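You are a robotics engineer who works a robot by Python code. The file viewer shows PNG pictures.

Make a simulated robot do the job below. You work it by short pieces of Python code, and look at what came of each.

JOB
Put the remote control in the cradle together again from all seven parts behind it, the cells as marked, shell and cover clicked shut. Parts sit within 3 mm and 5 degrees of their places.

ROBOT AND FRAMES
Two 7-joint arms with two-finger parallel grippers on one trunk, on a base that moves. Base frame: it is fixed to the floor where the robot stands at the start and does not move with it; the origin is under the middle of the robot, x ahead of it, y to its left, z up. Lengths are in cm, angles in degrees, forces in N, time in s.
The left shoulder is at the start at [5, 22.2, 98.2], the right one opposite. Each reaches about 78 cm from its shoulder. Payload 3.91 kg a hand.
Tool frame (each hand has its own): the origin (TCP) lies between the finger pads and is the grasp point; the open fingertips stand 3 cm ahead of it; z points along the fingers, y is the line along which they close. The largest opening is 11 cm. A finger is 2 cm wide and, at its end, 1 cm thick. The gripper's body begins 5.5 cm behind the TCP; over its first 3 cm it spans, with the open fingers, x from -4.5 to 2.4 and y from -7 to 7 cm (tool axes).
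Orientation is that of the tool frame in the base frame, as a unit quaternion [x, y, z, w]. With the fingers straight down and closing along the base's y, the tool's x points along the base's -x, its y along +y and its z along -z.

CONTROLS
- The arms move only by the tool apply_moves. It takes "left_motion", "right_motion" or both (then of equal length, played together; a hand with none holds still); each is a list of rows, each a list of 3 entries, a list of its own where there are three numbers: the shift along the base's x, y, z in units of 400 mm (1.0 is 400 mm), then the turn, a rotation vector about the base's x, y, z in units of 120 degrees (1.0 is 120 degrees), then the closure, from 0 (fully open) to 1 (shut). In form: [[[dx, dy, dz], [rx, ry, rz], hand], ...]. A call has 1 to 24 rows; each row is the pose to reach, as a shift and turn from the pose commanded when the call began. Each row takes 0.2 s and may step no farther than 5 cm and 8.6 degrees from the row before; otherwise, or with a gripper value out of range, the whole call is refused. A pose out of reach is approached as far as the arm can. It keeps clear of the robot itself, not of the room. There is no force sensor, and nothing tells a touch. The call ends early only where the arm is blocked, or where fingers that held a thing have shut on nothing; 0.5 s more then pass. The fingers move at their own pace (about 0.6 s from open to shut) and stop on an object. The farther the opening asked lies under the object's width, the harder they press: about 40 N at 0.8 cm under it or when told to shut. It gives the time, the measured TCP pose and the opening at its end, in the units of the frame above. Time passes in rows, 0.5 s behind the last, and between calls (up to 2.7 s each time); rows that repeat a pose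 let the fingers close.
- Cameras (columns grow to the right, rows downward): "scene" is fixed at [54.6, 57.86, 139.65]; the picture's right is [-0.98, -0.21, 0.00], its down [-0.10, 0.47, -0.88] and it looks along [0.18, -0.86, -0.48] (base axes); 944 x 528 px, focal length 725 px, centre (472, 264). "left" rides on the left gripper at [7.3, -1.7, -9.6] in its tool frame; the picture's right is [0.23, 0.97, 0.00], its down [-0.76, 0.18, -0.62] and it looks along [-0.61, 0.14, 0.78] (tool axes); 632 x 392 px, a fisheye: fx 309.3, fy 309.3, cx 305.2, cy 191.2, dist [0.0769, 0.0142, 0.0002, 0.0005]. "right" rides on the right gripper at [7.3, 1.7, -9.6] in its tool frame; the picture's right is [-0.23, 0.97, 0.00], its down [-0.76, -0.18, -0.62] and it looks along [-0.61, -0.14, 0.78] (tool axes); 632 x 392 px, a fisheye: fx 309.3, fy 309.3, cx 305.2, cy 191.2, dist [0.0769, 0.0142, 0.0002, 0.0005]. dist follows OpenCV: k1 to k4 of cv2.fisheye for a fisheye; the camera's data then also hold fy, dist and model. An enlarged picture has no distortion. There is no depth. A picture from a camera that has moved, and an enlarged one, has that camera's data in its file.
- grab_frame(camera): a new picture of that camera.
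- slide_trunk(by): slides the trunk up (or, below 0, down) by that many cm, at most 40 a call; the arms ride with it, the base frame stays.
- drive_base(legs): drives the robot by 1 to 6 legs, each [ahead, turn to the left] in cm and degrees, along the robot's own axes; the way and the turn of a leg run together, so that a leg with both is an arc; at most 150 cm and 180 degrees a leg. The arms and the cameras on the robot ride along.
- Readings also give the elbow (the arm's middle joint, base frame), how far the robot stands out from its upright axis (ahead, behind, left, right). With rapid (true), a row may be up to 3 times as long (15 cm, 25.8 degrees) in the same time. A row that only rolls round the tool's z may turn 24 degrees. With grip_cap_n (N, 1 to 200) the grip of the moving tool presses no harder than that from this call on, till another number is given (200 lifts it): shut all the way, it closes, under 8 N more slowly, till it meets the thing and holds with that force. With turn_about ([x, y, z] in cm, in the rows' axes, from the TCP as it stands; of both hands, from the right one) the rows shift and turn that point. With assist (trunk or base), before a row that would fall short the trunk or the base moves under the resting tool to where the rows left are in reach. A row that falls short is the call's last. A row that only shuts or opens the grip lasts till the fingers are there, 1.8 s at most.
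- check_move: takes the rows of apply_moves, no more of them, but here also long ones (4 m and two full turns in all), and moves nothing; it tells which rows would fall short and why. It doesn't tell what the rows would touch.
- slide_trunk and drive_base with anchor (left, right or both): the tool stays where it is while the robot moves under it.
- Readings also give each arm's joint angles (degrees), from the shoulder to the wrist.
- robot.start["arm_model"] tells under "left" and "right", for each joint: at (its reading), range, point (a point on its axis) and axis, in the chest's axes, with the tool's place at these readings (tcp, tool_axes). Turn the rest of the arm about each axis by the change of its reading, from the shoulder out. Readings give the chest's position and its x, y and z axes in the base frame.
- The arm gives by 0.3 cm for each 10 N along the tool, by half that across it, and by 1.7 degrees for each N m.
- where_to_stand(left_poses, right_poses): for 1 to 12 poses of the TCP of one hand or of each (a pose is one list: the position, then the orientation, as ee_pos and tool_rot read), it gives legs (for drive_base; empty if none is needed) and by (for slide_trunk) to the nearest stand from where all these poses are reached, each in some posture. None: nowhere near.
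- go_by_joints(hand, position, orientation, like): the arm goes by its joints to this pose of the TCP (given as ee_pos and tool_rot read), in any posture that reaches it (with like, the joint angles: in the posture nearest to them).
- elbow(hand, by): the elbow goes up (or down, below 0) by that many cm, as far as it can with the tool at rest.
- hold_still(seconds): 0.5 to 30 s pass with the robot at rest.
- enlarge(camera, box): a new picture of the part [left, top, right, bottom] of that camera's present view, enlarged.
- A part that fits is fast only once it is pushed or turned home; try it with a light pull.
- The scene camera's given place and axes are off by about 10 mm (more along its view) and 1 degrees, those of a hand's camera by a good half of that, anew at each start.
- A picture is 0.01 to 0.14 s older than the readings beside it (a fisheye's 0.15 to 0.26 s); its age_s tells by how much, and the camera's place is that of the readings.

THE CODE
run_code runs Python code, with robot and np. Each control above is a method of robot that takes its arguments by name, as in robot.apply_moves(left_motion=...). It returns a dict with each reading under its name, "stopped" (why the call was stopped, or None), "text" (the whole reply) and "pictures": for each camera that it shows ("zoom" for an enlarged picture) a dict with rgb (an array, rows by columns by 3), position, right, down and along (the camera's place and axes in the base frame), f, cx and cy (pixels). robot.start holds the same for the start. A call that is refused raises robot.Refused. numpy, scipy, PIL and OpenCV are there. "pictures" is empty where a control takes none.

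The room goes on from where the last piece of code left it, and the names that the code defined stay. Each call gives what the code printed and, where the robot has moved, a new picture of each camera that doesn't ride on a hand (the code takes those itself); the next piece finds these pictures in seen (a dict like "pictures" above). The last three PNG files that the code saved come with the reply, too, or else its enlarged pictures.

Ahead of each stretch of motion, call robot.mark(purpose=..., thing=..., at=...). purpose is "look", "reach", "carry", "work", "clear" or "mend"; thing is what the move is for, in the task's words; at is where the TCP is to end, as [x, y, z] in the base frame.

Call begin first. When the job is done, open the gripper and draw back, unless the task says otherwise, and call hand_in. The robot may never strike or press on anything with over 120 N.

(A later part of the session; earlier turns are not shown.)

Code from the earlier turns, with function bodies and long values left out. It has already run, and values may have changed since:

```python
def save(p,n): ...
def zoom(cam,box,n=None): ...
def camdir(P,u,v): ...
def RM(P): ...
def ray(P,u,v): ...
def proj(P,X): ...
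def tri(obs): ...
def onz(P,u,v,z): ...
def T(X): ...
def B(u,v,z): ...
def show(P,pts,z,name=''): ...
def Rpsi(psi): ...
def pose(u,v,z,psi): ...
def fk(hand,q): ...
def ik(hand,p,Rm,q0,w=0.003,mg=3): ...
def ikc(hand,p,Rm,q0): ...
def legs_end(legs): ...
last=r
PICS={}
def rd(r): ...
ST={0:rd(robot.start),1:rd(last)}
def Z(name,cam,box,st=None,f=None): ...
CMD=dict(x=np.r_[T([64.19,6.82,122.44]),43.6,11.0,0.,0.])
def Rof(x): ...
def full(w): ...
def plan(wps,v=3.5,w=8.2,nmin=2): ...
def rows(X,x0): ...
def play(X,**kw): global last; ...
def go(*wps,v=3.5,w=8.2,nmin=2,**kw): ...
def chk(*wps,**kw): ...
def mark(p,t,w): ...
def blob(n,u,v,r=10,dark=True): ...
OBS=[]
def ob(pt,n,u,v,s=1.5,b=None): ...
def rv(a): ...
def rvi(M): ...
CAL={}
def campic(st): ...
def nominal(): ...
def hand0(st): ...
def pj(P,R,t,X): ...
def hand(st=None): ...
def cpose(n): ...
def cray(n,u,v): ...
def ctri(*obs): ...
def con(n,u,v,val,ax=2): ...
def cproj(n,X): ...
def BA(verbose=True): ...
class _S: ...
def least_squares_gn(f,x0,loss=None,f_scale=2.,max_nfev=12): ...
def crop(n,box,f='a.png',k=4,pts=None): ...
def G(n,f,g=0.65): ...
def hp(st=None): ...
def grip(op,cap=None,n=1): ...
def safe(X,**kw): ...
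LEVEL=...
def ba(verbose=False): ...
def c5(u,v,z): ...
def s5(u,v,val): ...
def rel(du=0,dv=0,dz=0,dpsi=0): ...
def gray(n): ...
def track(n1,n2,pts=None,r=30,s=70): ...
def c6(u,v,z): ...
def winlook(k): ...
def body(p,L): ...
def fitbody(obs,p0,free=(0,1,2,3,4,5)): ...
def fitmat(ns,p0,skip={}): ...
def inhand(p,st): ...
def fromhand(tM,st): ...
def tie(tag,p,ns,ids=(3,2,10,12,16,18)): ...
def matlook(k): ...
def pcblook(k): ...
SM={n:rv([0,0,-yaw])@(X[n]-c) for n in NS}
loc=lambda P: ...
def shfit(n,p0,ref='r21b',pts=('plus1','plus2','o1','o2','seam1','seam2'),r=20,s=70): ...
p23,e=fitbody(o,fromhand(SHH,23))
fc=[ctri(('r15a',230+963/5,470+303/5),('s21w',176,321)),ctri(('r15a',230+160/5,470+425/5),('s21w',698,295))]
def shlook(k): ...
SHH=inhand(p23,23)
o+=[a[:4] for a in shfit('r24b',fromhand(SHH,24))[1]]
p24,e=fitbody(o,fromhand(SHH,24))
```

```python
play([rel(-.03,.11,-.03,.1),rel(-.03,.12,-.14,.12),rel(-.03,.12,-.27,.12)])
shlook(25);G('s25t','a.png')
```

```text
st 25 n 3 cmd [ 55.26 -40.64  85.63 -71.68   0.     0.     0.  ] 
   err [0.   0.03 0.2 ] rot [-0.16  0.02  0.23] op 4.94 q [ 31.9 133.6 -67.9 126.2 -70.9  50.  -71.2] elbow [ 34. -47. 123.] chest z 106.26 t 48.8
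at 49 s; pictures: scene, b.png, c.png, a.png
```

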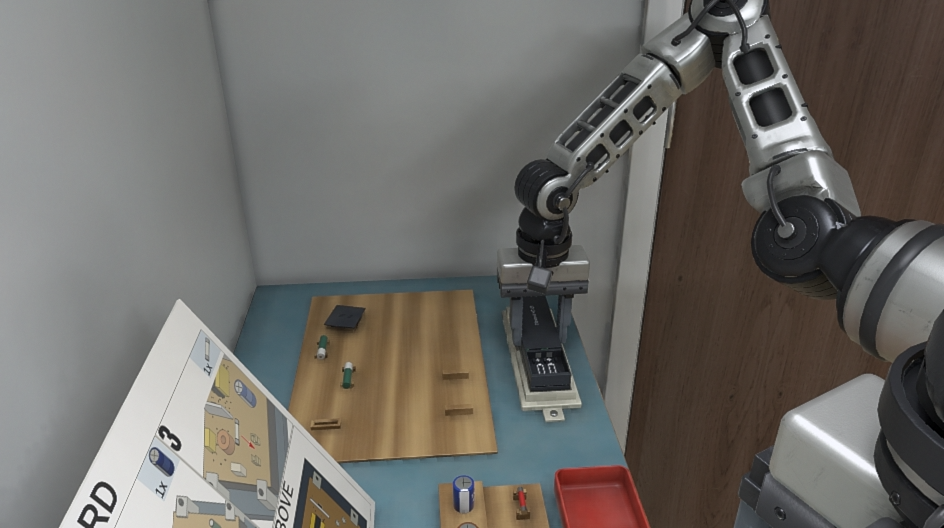

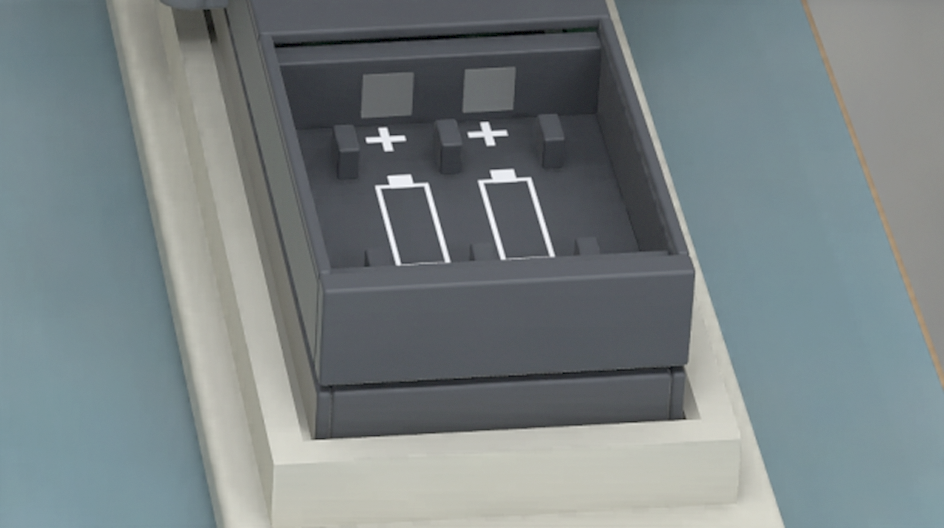

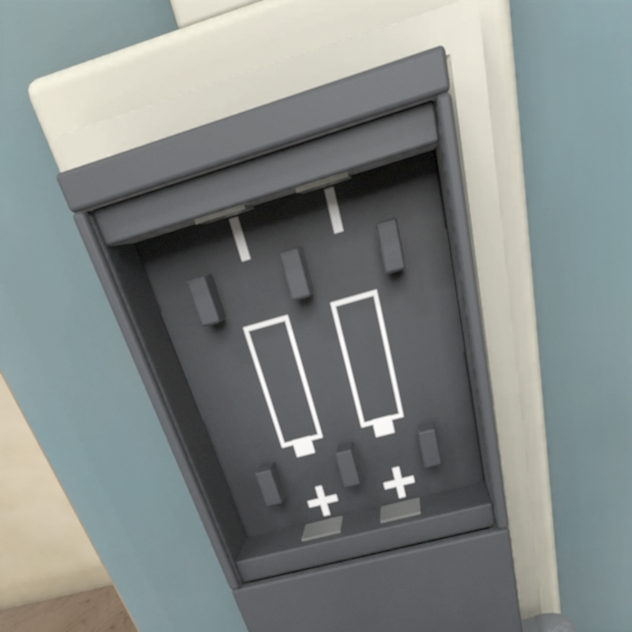

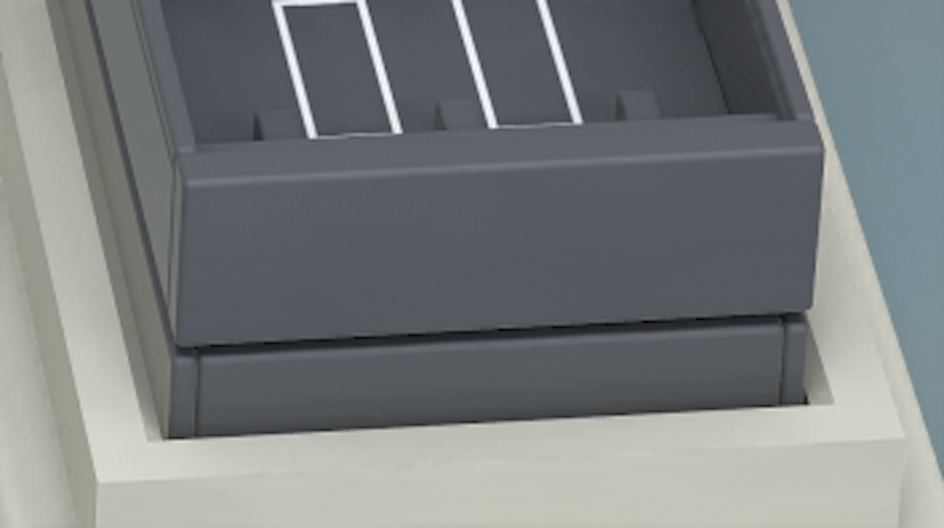

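```python
mark('work','back shell',rel(0,0,-.15))
play([rel(0.02,0,-.25,-.1),rel(0.02,0,-.5,-.1),rel(0.02,0,-.7,-.1)])
shlook(26);G('s26t','a.png')
```

```text
st 26 n 3 cmd [ 55.28 -40.64  84.93 -71.78   0.     0.     0.  ] 
   err [ 0.03 -0.05  0.87] rot [-0.14  0.18  0.33] op 4.94 q [ 31.7 133.1 -67.9 125.9 -71.   49.9 -71.1] elbow [ 33. -47. 123.] chest z 106.24 t 49.6
at 50 s; pictures: scene, b.png, c.png, a.png
```

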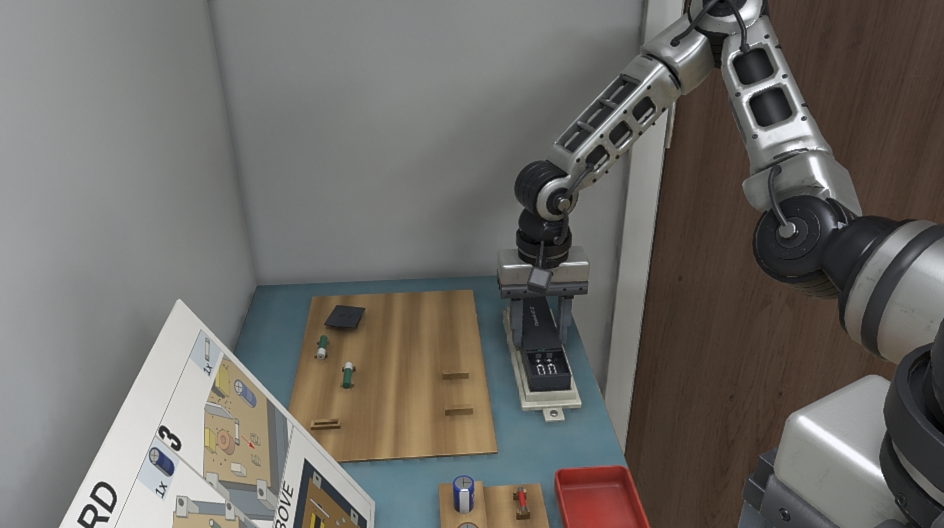

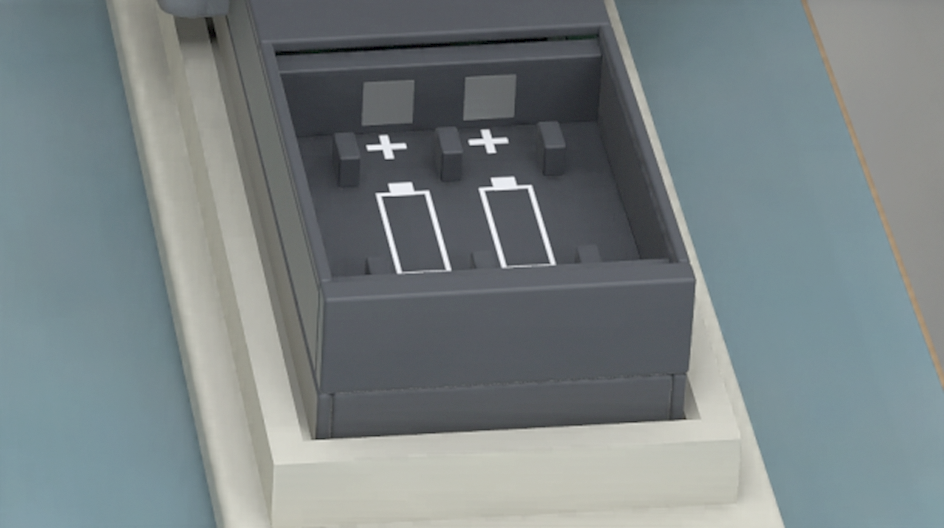

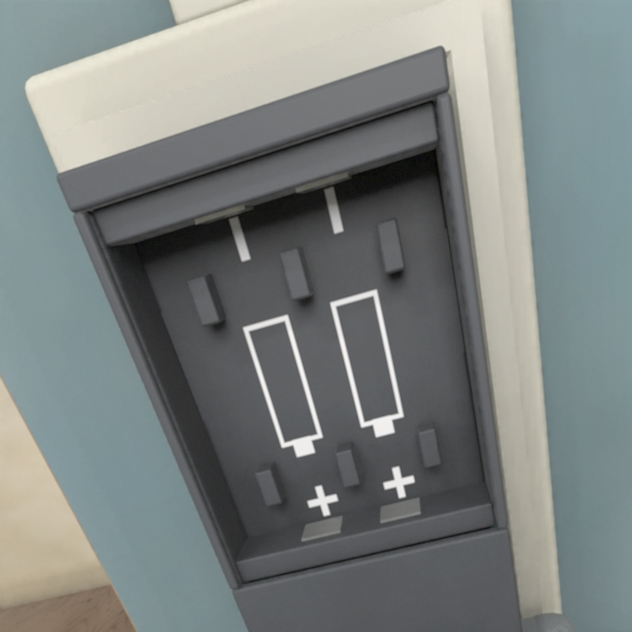

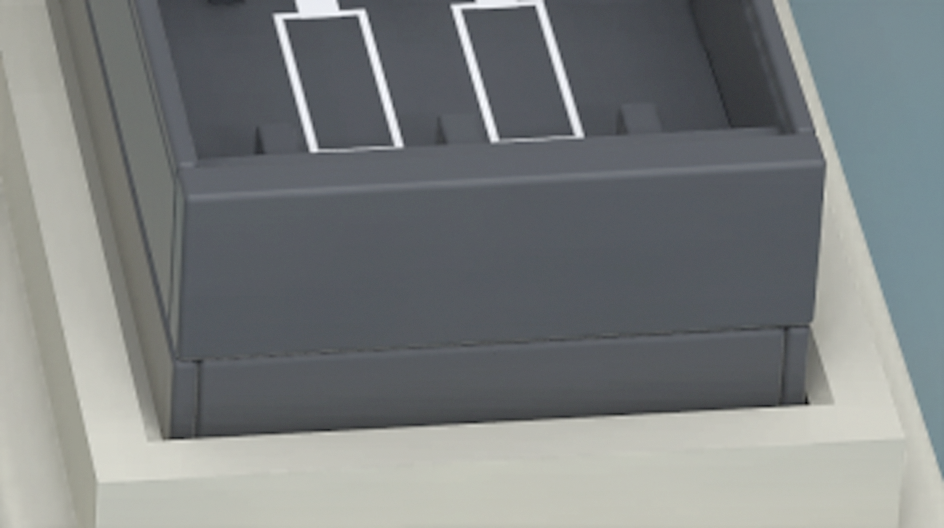

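```python
mark('work','back shell',rel(0,0,1.0))
play([rel(0,0,.45),rel(0,0,.8),rel(0,0,1.0)])
shlook(27);G('s27t','c.png')
```

```text
st 27 n 3 cmd [ 55.28 -40.64  85.93 -71.78   0.     0.     0.  ] 
   err [-0.01  0.01 -0.02] rot [-0.23  0.11  0.08] op 4.94 q [ 32.  133.6 -67.7 126.1 -70.6  50.2 -71.3] elbow [ 33. -46. 123.] chest z 106.12 t 50.7
at 51 s; pictures: scene, a.png, b.png, c.png
```

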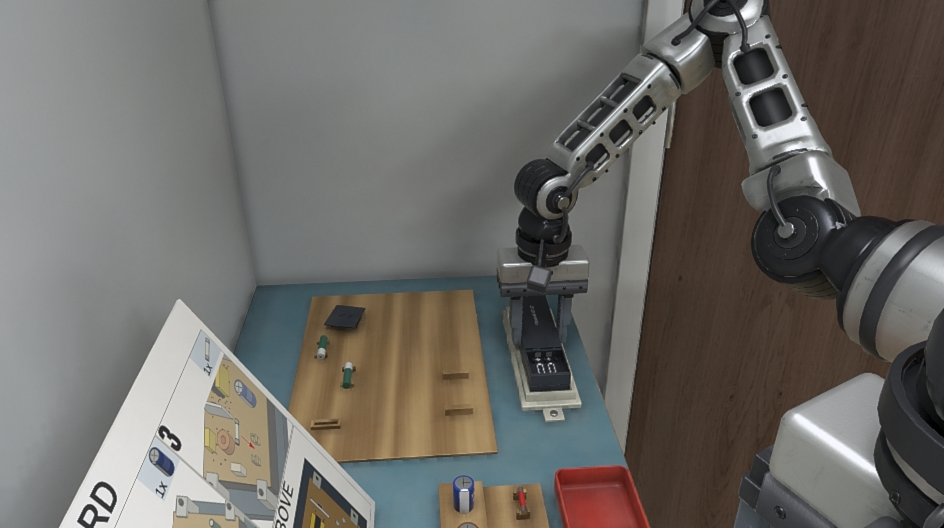

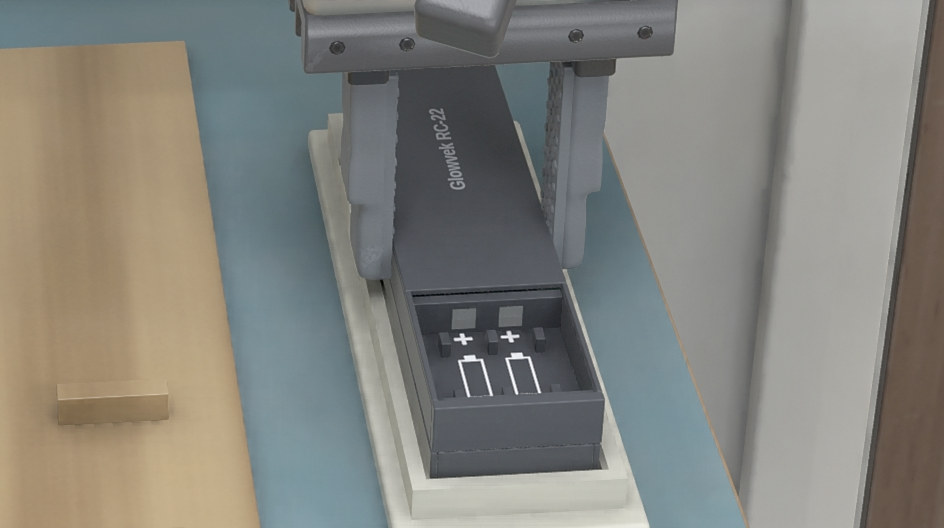

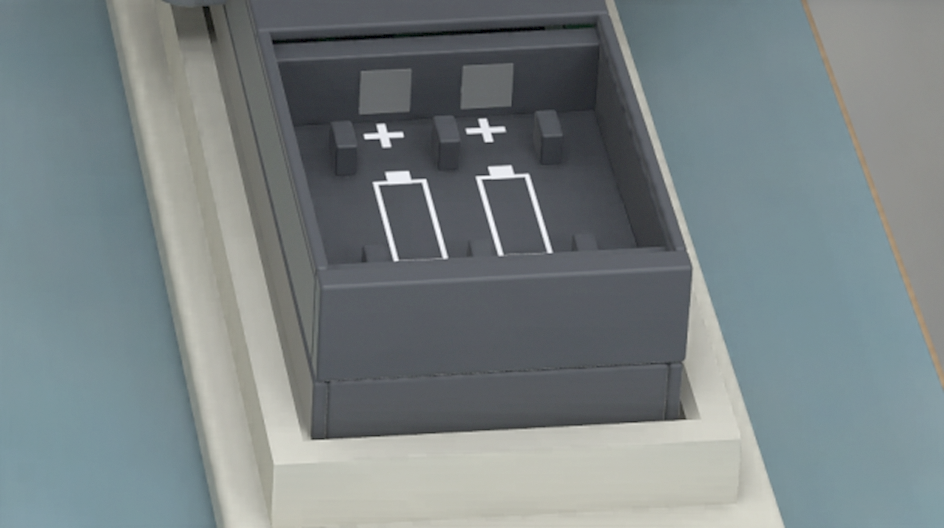

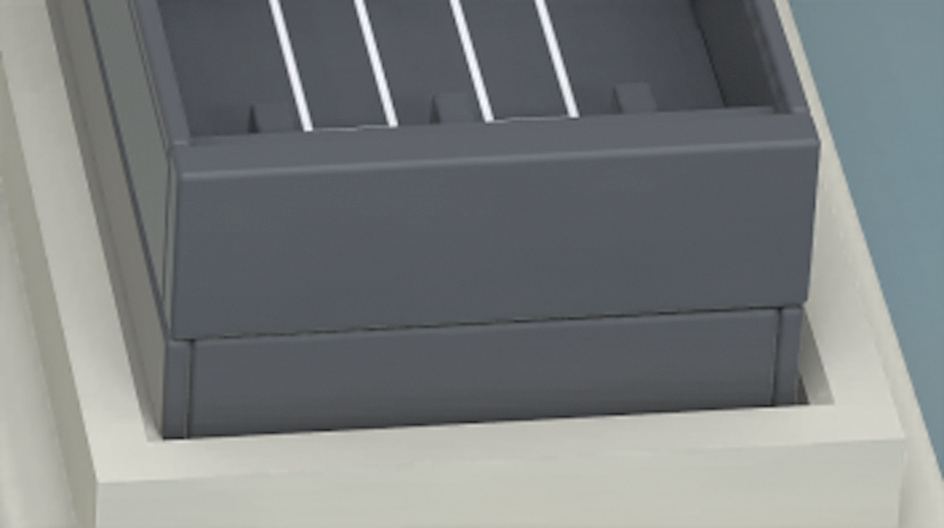

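```python
def lo(n,u,v,z,p):
    o,d=cray(n,u,v); M=rv([p[3],p[4],0])@rv([0,0,p[5]]); o=M.T@(o-p[:3]); d=M.T@d; return (o+d*(z-o[2])/d[2]).round(3)
print('tail ledge',lo('r24c',108,247,-.27,p24),lo('r24c',438,148,-.27,p24),'head ledge',lo('r24c',238,564,-.27,p24),lo('r24c',493,503,-.27,p24),'tail wall inner',lo('r24c',88,210,-.03,p24),lo('r24c',436,97,-.03,p24),'seam',lo('r24c',243,587,0,p24),lo('r24c',496,531,0,p24))
print('B minus',ctri(('Z3',503,266.5),('r3c',60,392),('r2d',176,104),('r21a',571,222)))
print('B plus',ctri(('r10c',92,227),('r21c',316,316)))
print('A plus',ctri(('Z3',380,129),('r3d',70.5,327),('r2d',400,247.5),('r1b',561,456)))
G('r21c','a.png');crop('r10c',(0,170,160,310),'b.png',k=5);crop('r24c',(90,120,460,280),'c.png',k=3)
```

```text
tail ledge [-2.316  8.7   -0.27 ] [ 2.278  8.656 -0.27 ] head ledge [-2.298  4.014 -0.27 ] [ 2.319  4.042 -0.27 ] tail wall inner [-2.296  9.1   -0.03 ] [ 2.33   9.101 -0.03 ] seam [-2.281  3.685  0.   ] [2.285 3.659 0.   ]
B minus (array([ 80.762, -35.409,  80.798]), array([0.02 , 0.022, 0.017, 0.024]))
B plus (array([ 80.598, -38.667,  79.773]), array([0.326, 0.326]))
A plus (array([ 84.741, -41.896,  80.764]), array([0.015, 0.02 , 0.034, 0.061]))
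at 51 s; pictures: a.png, b.png, c.png
```

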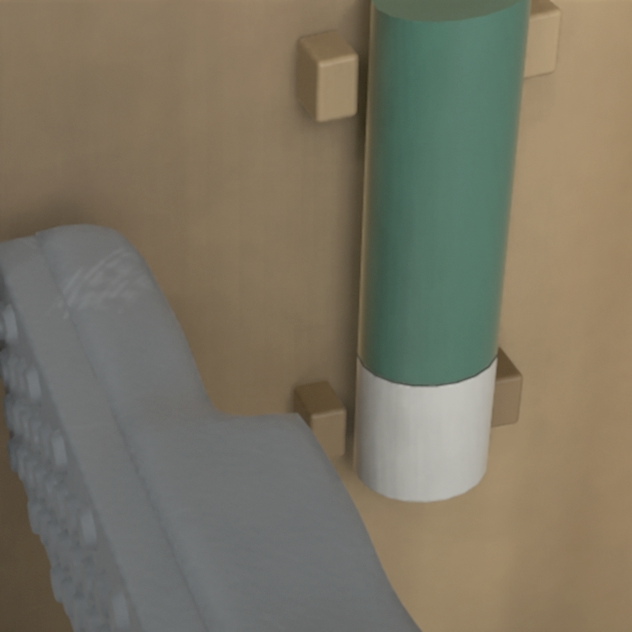

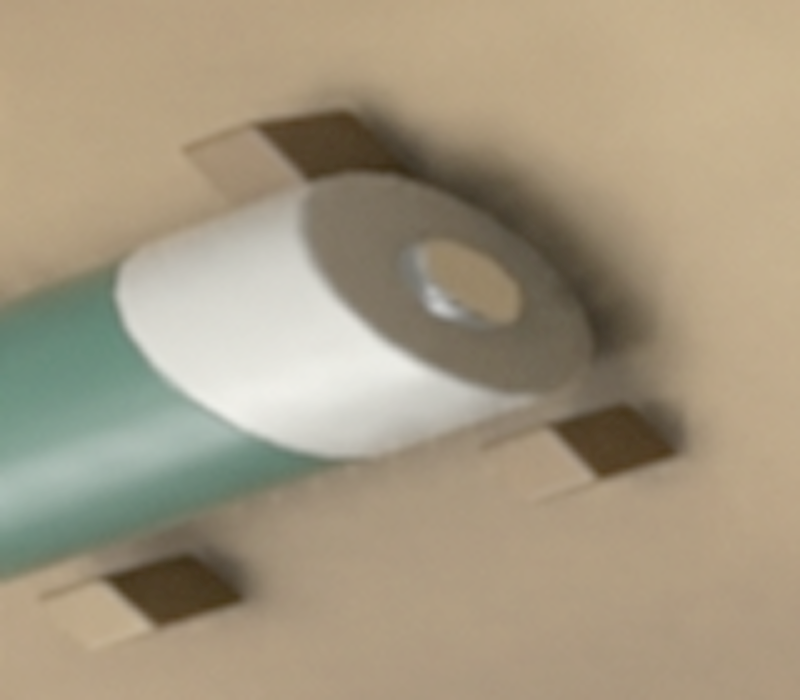

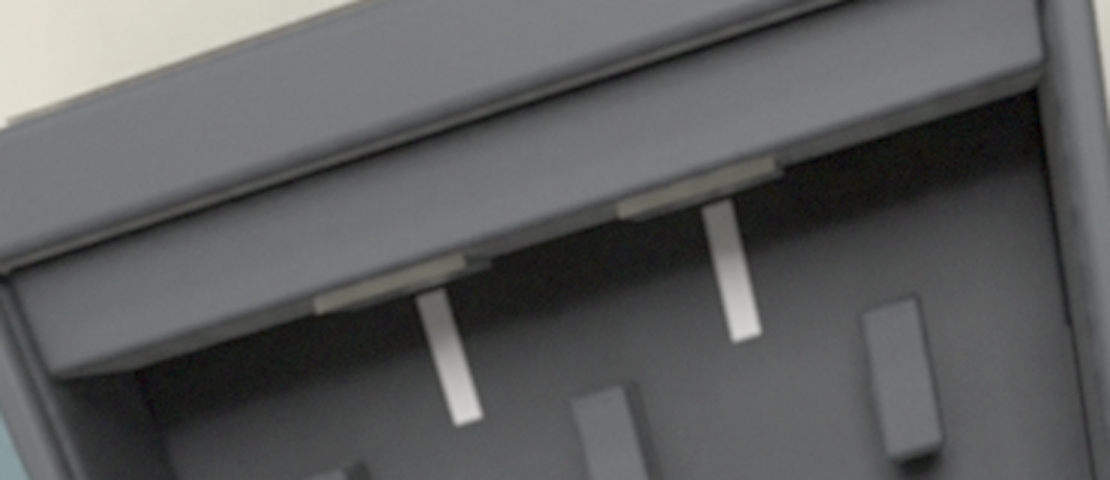

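```python
zc=80.78
Bm=np.array([80.762,-35.409,zc]);Bp=con('r10c',94,226.3,zc);print(Bp,np.linalg.norm(Bp-Bm),np.degrees(np.arctan2(Bp[0]-Bm[0],Bm[1]-Bp[1])))
def cellpts(p):
    a=np.linspace(0,2*np.pi,40); out=[]
    for y,r in ((2.225,.525),(-2.145,.525),(-2.225,.19)): out+=list(np.c_[r*np.cos(a),np.full(40,y),r*np.sin(a)])
    return body(np.array(p,float),out)
def over(n,P,f,box=None,k=1):
    h,w=PICS[n]['rgb'].shape[:2]; crop(n,box or (0,0,w,h),f,k=k,pts=P)
print('A far top',con('Z3',395.5,25,zc+.525),con('r2d',429,390,zc+.525),'B far top',con('Z3',514,155,zc+.525),con('r2d',218,261,zc+.525))
pB=[80.80,-37.63,zc,0,0,.9];pA=[84.77,-44.12,zc,0,0,180.8]
PP=np.r_[cellpts(pB),cellpts(pA)]
over('Z3',PP,'a.png',(330,0,580,300),3);over('r2d',PP,'b.png',(120,70,480,410),2);over('r3d',PP,'c.png',(30,180,400,380),3)
```

```text
[ 80.834 -39.789  80.78 ] 4.380745689027917 0.9354264094872409
A far top [ 84.716 -46.238  81.305] [ 84.592 -46.204  81.305] B far top [ 80.749 -39.66   81.305] [ 80.581 -39.651  81.305]
at 51 s; pictures: a.png, b.png, c.png
```

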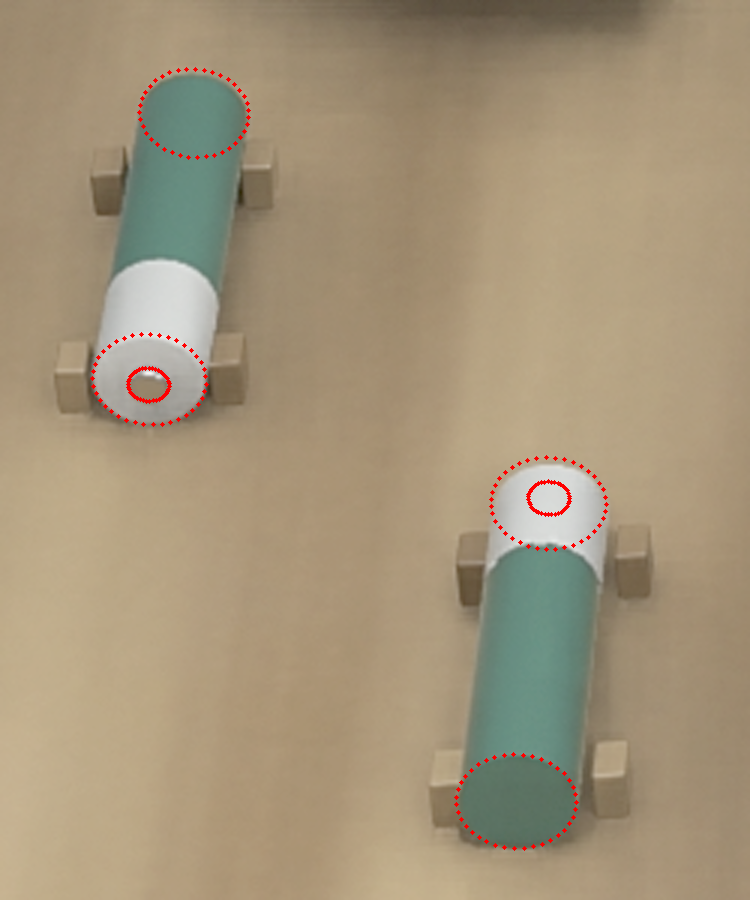

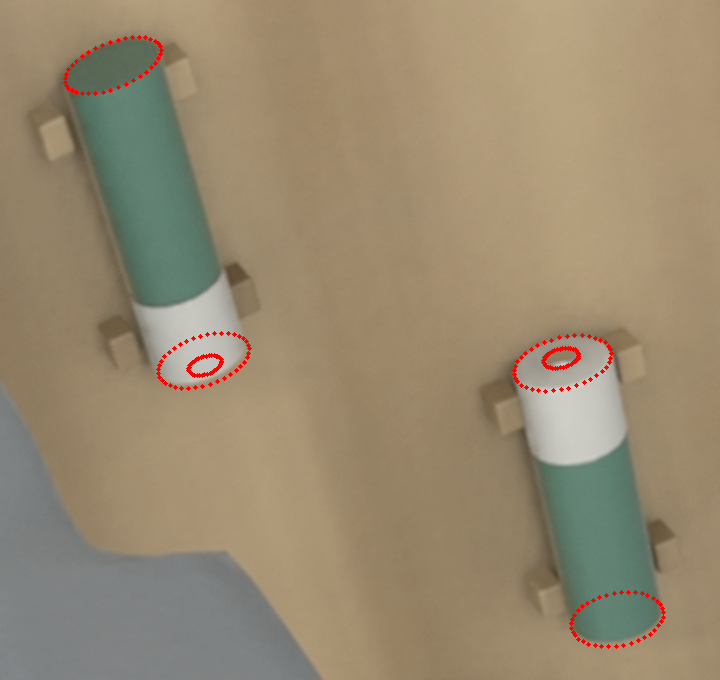

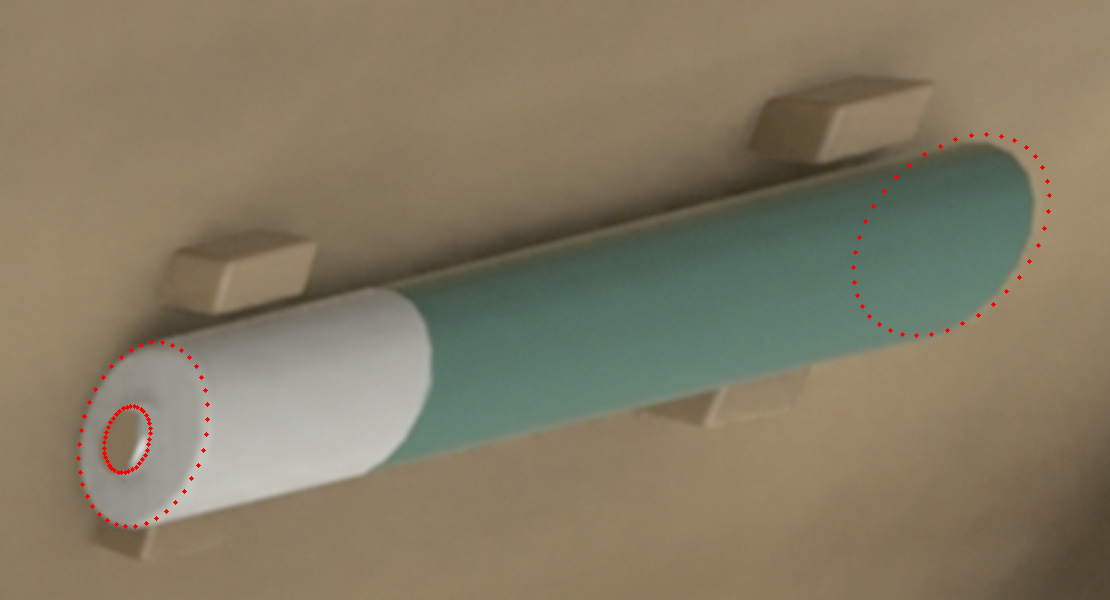

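```python
def cellpts(p):
    a=np.linspace(0,2*np.pi,40); out=[]
    for y,r in ((2.175,.525),(-2.085,.525),(-2.175,.19)): out+=list(np.c_[r*np.cos(a),np.full(40,y),r*np.sin(a)])
    return body(np.array(p,float),out)
mark('clear','back shell',(55.28,-40.64,88))
a=rel(-.02,0,-.22);b=a.copy();b[4]=6.2;c=b.copy();c[2]+=.6
play([a,a,b,c],grip_cap_n=200)
mark('reach','first cell',(80.8,-37.58,83.55))
safe(plan([(55.5,-40.6,88.1,-71.8,6.2),(59,-40.2,89.2,-71.9,5.6),(78,-37.9,87.6,-72.1,2.8),(80.88,-37.58,85.9,-72.1,2.5),(80.88,-37.58,84.6,-72.1,2.5)],v=3.2))
k=max(ST)
Z(f'r{k}a','right',[255,85,375,205]);G(f'r{k}a','a.png');Z(f's{k}','scene',[315,352,385,395]);G(f's{k}','b.png');Z(f's{k}r','scene',[490,280,590,404]);G(f's{k}r','c.png');Z(f's{k}d','scene',[510,345,585,402]);Z(f's{k}w','scene',[495,285,565,325])
```

```text
st 28 n 4 cmd [ 55.26 -40.64  86.31 -71.78   6.2    0.     0.  ] 
   err [-0.03  0.19  0.09] rot [-0.16  0.02  0.08] op 6.2 q [ 32.3 134.3 -67.2 126.5 -70.   50.8 -71.5] elbow [ 33. -46. 123.] chest z 106.13 t 52.2
st 29 n 11 cmd [ 80.88 -37.58  84.6  -72.1    2.5    0.     0.  ] 
   err [-0.02 -0.13  0.02] rot [ 0.07 -0.09 -0.24] op 2.39 q [-49.1 115.3  17.7  65.  -58.7  68.1 -80.6] elbow [ 54. -40. 113.] chest z 106.21 t 55.2
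at 55 s; pictures: scene, a.png, b.png, c.png
```

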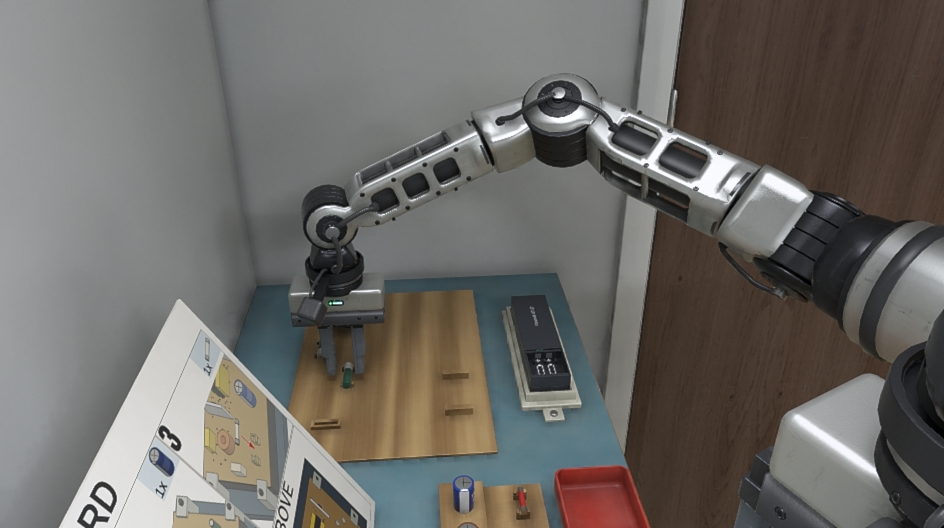

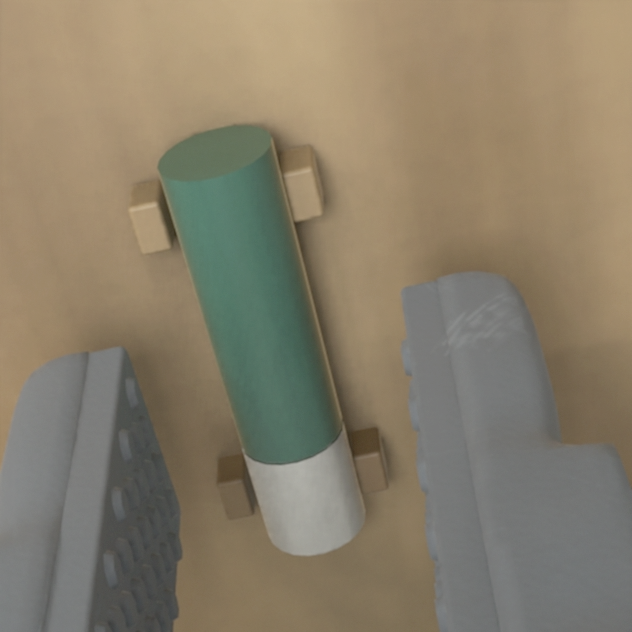

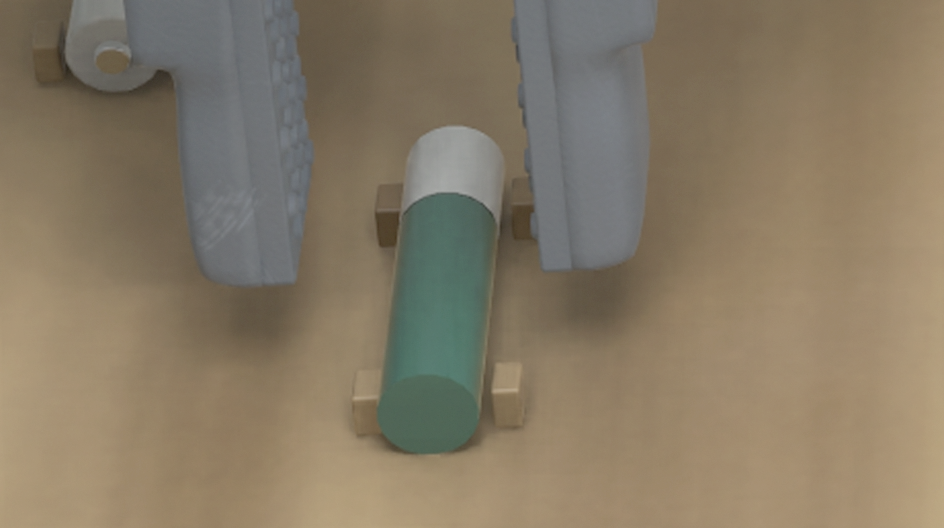

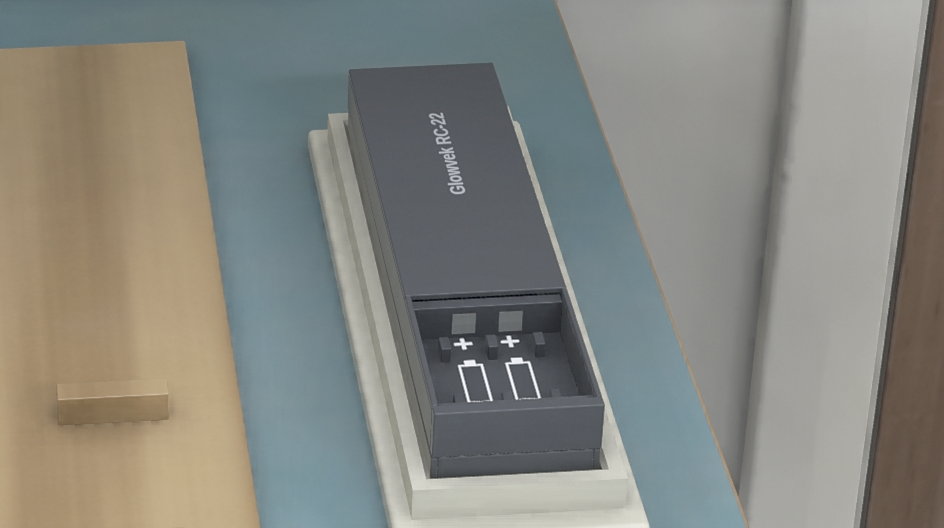

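```python
ob('Bm','r29a',215.5,153.5);ob('Bm','s29',428.5,414);ob('Bm','r3c',60,392);ob('Bm','r2d',176,104)
ob('ck1','r29a',141,254);ob('ck1','s29',522,362.5);ob('ck1','r3c',94,462);ob('ck1','r21c',317,122)
ob('ck2','r29a',388,489);ob('ck2','s29',377,185)
ob(('F',1,1),'s29',296,282,2);ob(('F',1,-1),'s29',542,271,2);ob(('F',1,-1),'r29a',126,346,3);ob(('F',1,1),'r29a',402,288,3)
ba(['Bm','ck1','ck2','tc1']);hp()
o=[('s29r',SM['sh1'],349,69),('s29r',SM['sh2'],493,63),('s29r',SM['tt1'],433,414),('s29r',SM['tt2'],604,405),('s29r',SM['plus1'],463,343.5),('s29r',SM['plus2'],510,341.5)]
print(fitbody(o,[55.28,-40.92,83.95,0,0,.6],free=(0,1,5)))
over('r29a',cellpts([80.78,-37.58,80.78,0,0,.6]),'a.png')
```

```text
rms 1.13 g [ 0.231 -0.096 -0.106  0.312 -0.199  1.285  0.654 -0.057  0.17  -0.017 -0.285  0.222  0.968  0.08   2.999]
bad [('w5b', 'r5a', [0.9, 3.6]), ('w5b', 's5', [-5.1, 1.6]), ('w5t', 's5', [-6.0, 2.9]), ('rim1', 'r23c', [-4.7, -0.9]), ('ck1', 'r3c', [39.0, -0.9])]
16 [-0.014 -0.043 -0.015  0.002  0.089  0.111]
17 [ 0.029  0.081 -0.034  0.001 -0.055 -0.132]
21 [ 0.062 -0.05   0.2    0.06   0.285  0.278]
23 [ 0.014  0.062  0.262 -0.124 -0.294 -0.191]
24 [-0.06  -0.073 -0.041 -0.053  0.079 -0.081]
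29 [ 0.028  0.053 -0.041  0.056 -0.045  0.009]
Bm [ 80.75 -35.41  80.78]; ck1 [ 79.83 -36.14  80.87]; ck2 [ 81.62 -39.39  80.8 ]; tc1 [ 63.   -58.76  80.29]; 
hand [ 80.877 -37.621  84.628] tip [ 80.884 -37.615  81.628] minus cmd [-0.003 -0.041  0.028] rot err [ 0.13 -0.12 -0.21]
(array([ 55.269, -40.984,  83.95 ,   0.   ,   0.   ,   0.808]), np.float64(0.41))
at 55 s; pictures: a.png
```

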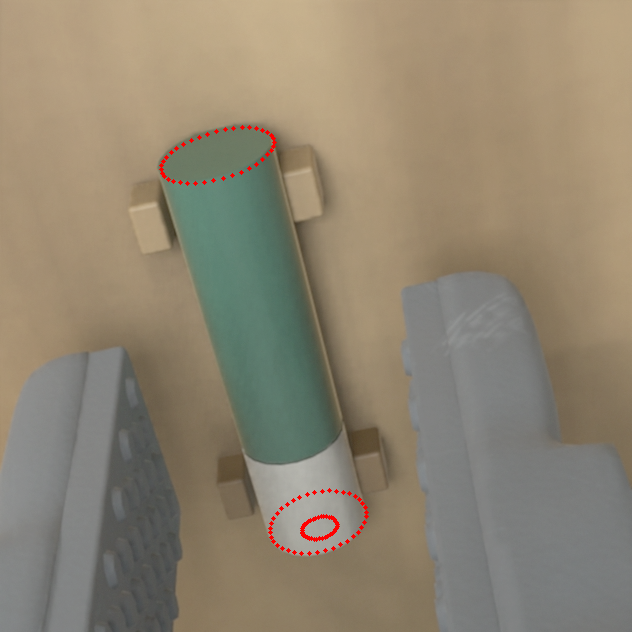

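```python
OBS[:]=[o for o in OBS if not(o[0]=='ck1' and o[1] in('r3c','r21c'))]
w=rel(-.14,.03,-1.08,.1);w[4]=1.9
X=plan([w],v=.7);x=X[-1].copy();x[4]=0
ok=play(list(X)+[X[-1],x],grip_cap_n=15)
Z('r30a','right',[255,85,375,205]);G('r30a','c.png')
if ok and 0.7<last['right_opening']<1.15:
    mark('carry','first cell',(55.75,-34.6,86.7))
    x=CMD['x']
    safe(plan([(x[0],x[1],85.3),(78.5,-37.3,88,-72),(58,-34.9,89.3,-71.85),(55.78,-34.64,88.3,-71.85),(55.78,-34.64,87.35,-71.85)],v=3))
    k=max(ST)
    def celllook(k):
        Z(f'r{k}a','right',[215,80,385,225]);G(f'r{k}a','a.png');Z(f's{k}d','scene',[510,335,585,392]);G(f's{k}d','b.png')
    celllook(k)
```

```text
st 30 n 5 cmd [ 80.74 -37.55  83.52 -72.     0.     0.     0.  ] 
   err [-0.03 -0.01 -0.01] rot [0.02 0.16 0.14] op 0.94 q [-50.7 115.2  17.8  65.4 -58.5  66.5 -80.9] elbow [ 54. -41. 113.] chest z 106.21 t 57.0
st 31 n 12 cmd [ 55.78 -34.64  87.35 -71.85   0.     0.     0.  ] 
   err [-0.06  0.07  0.04] rot [ 0.    0.   -0.01] op 0.94 q [ 29.  131.6 -55.5 132.9 -72.4  53.7 -56.7] elbow [ 35. -46. 123.] chest z 106.2 t 59.8
at 60 s; pictures: scene, c.png, a.png, b.png
```

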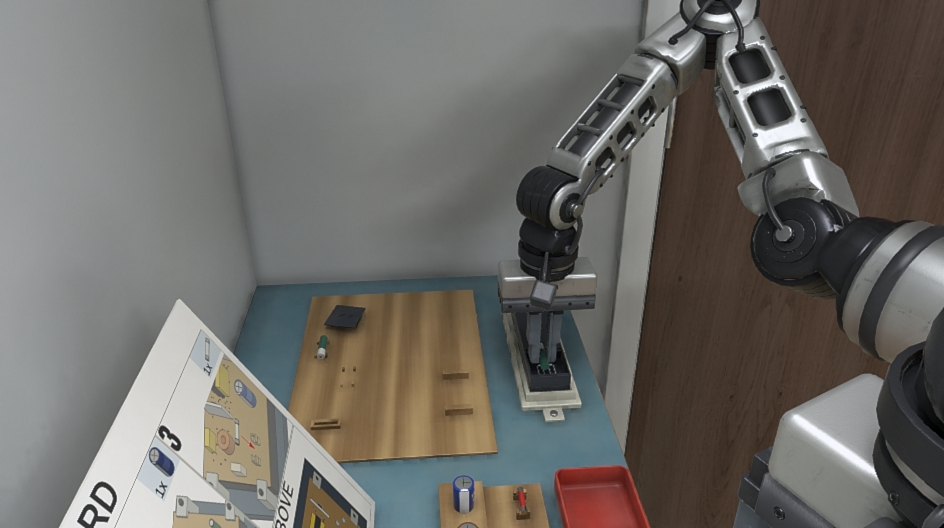

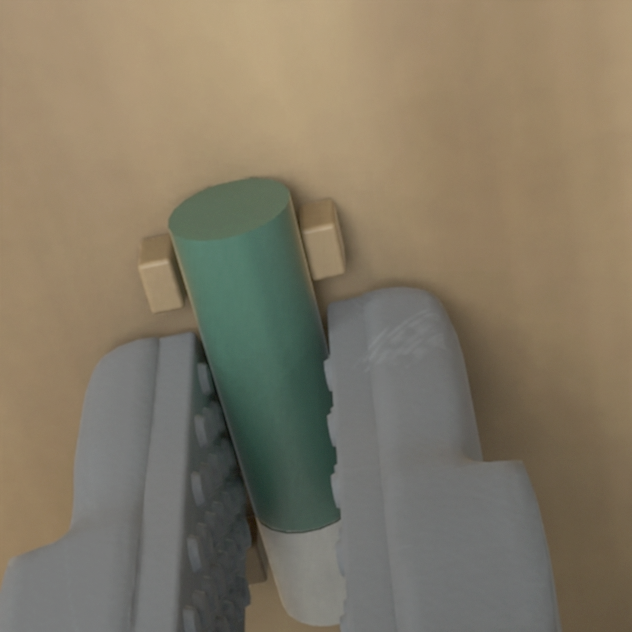

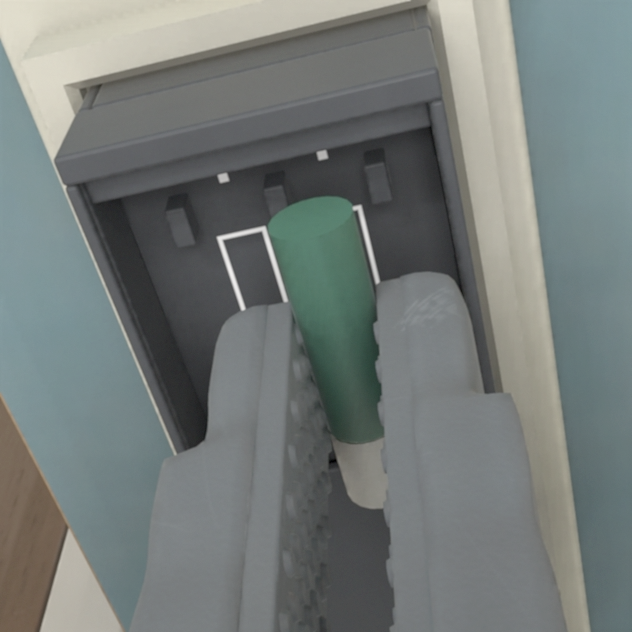

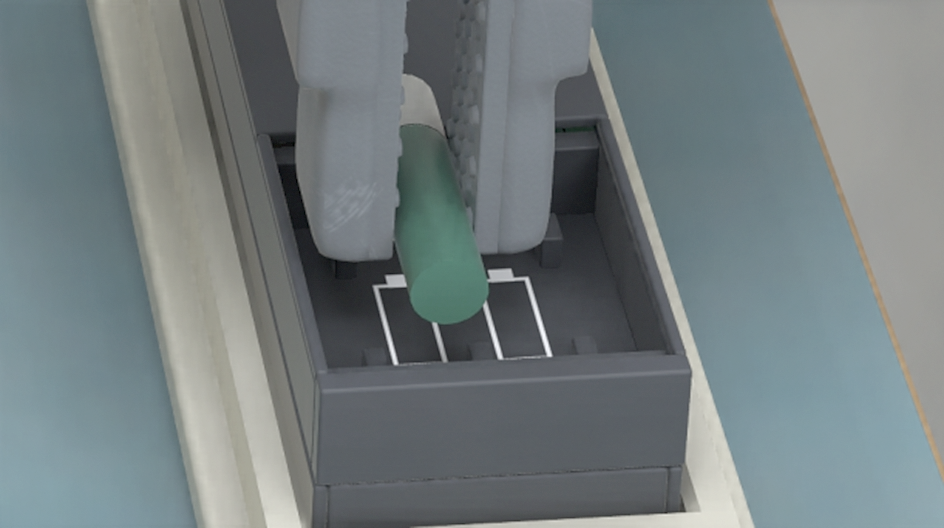

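```python
ob('Rtt1','r31a',437,68,2);ob('Rtt1','s31d',316,392,2);ob('Rtt2','r31a',54,160,2);ob('Rtt2','s31d',692,372,2)
ob('Ro2','r31a',216.5,236.5,1);ob('Ro2','s31d',552,357,1.5);ob('Ro1','r31a',362,204,1);ob('Ro1','s31d',394,365,1.5)
ob('rimi2','r31a',64,85);ob('rim2','r31a',21,62,2)
ob('c31','r31a',311,218.5);ob('c31','s31d',449,291.5)
LEVEL.append(['Rtt1','Rtt2'])
ba(['Rtt1','Rtt2','Ro1','Ro2','c31']);hp()
o=[('s29r',SM['sh1'],349,69),('s29r',SM['sh2'],493,63),('s29r',SM['tt1'],433,414),('s29r',SM['tt2'],604,405),('s29r',SM['plus1'],463,343.5),('s29r',SM['plus2'],510,341.5)]+[(a[1],SM[a[0][1:]],a[2],a[3]) for a in OBS if isinstance(a[0],str) and a[0][0]=='R']
REM,e=fitbody(o,[55.28,-40.92,83.95,0,0,.6],free=(0,1,2,5));print(REM,e)
def L_(P): return (rv([0,0,-REM[5]])@(np.array(P)-REM[:3])).round(3)
R,t=hand();print('minus end',L_(CAL['X']['c31']),'tip',L_(t+3*R[:,2]))
c=CAL['X']['c31'];over('r31a',cellpts([c[0]+.03,c[1]-2.175,c[2],0,0,.8]),'a.png');over('s31d',cellpts([c[0]+.03,c[1]-2.175,c[2],0,0,.8]),'b.png')
```

```text
rms 0.46 g [ 0.209 -0.055 -0.104  0.312 -0.193  1.303  0.658 -0.062  0.168 -0.034 -0.288  0.222  0.967  0.081  2.999]
bad [('w5b', 'r5a', [0.9, 3.6]), ('w5b', 's5', [-5.0, 1.6]), ('rim1', 'r23c', [-4.7, -0.8])]
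17 [ 0.022  0.089 -0.044 -0.    -0.054 -0.126]
21 [ 0.036 -0.029  0.25  -0.02   0.055  0.066]
23 [ 0.007  0.065  0.242 -0.118 -0.275 -0.174]
24 [-0.067 -0.069 -0.06  -0.048  0.101 -0.068]
29 [ 0.04   0.02  -0.097  0.034 -0.037  0.066]
31 [ 0.096 -0.049  0.369  0.033  0.    -0.064]
Rtt1 [ 57.63 -31.38  83.96]; Rtt2 [ 52.63 -31.46  83.96]; Ro1 [ 56.26 -33.49  82.7 ]; Ro2 [ 54.07 -33.55  82.68]; c31 [ 55.72 -32.69  84.53]; 
hand [ 55.83  -34.616  87.798] tip [ 55.833 -34.613  84.798] minus cmd [0.05  0.024 0.448] rot err [ 0.06 -0.06 -0.02]
[ 55.27  -40.887  83.995   0.      0.      0.879] 1.35
minus end [0.574 8.191 0.535] tip [0.66  6.265 0.803]
at 60 s; pictures: a.png, b.png
```

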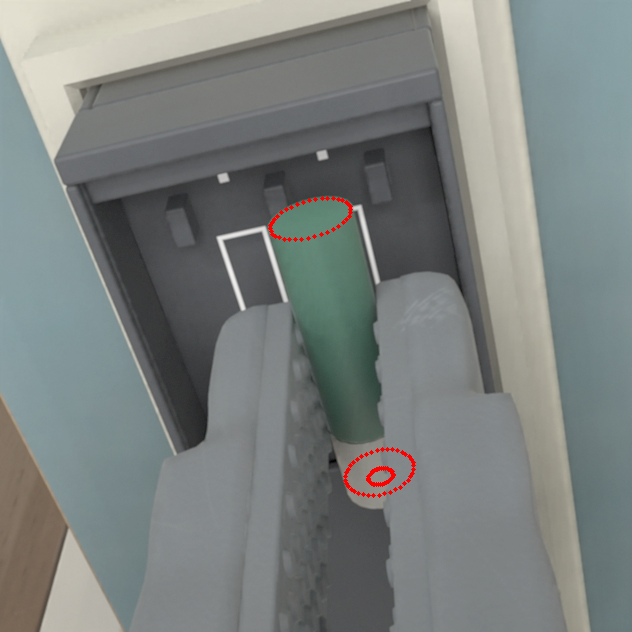

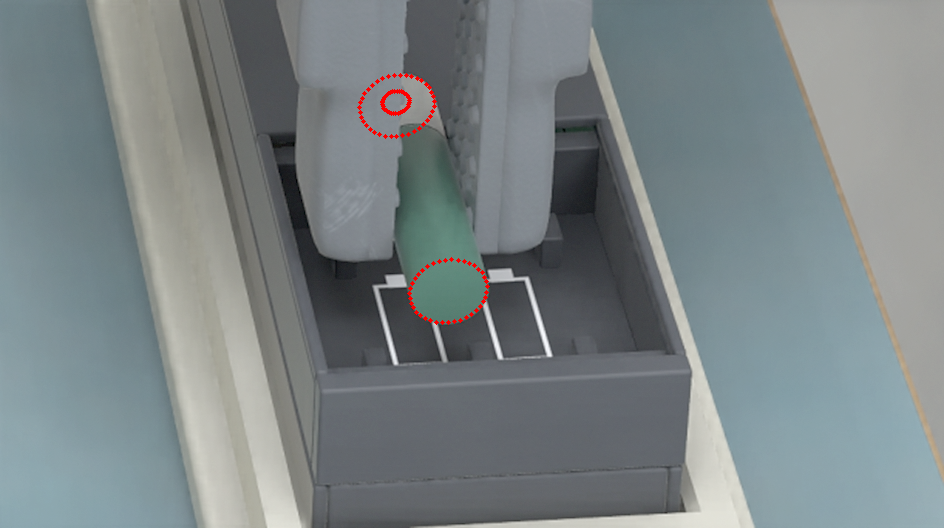

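```python
print([(n,PICS[n]['age_s']) for n in ('r31a','s31d')])
def still(t=.5):
    global last
    last=robot.hold_still(seconds=t); s=rd(last); s['cmd']=CMD['x'].copy(); ST[max(ST)+1]=s; print('st',max(ST),'err',(T(s['p'])-CMD['x'][:3]).round(2),last['clock'])
still();celllook(32)
```

```text
[('r31a', 0.213), ('s31d', 0.097)]
st 32 err [-0.06  0.08  0.07] 60.3
at 60 s; pictures: scene, a.png, b.png
```

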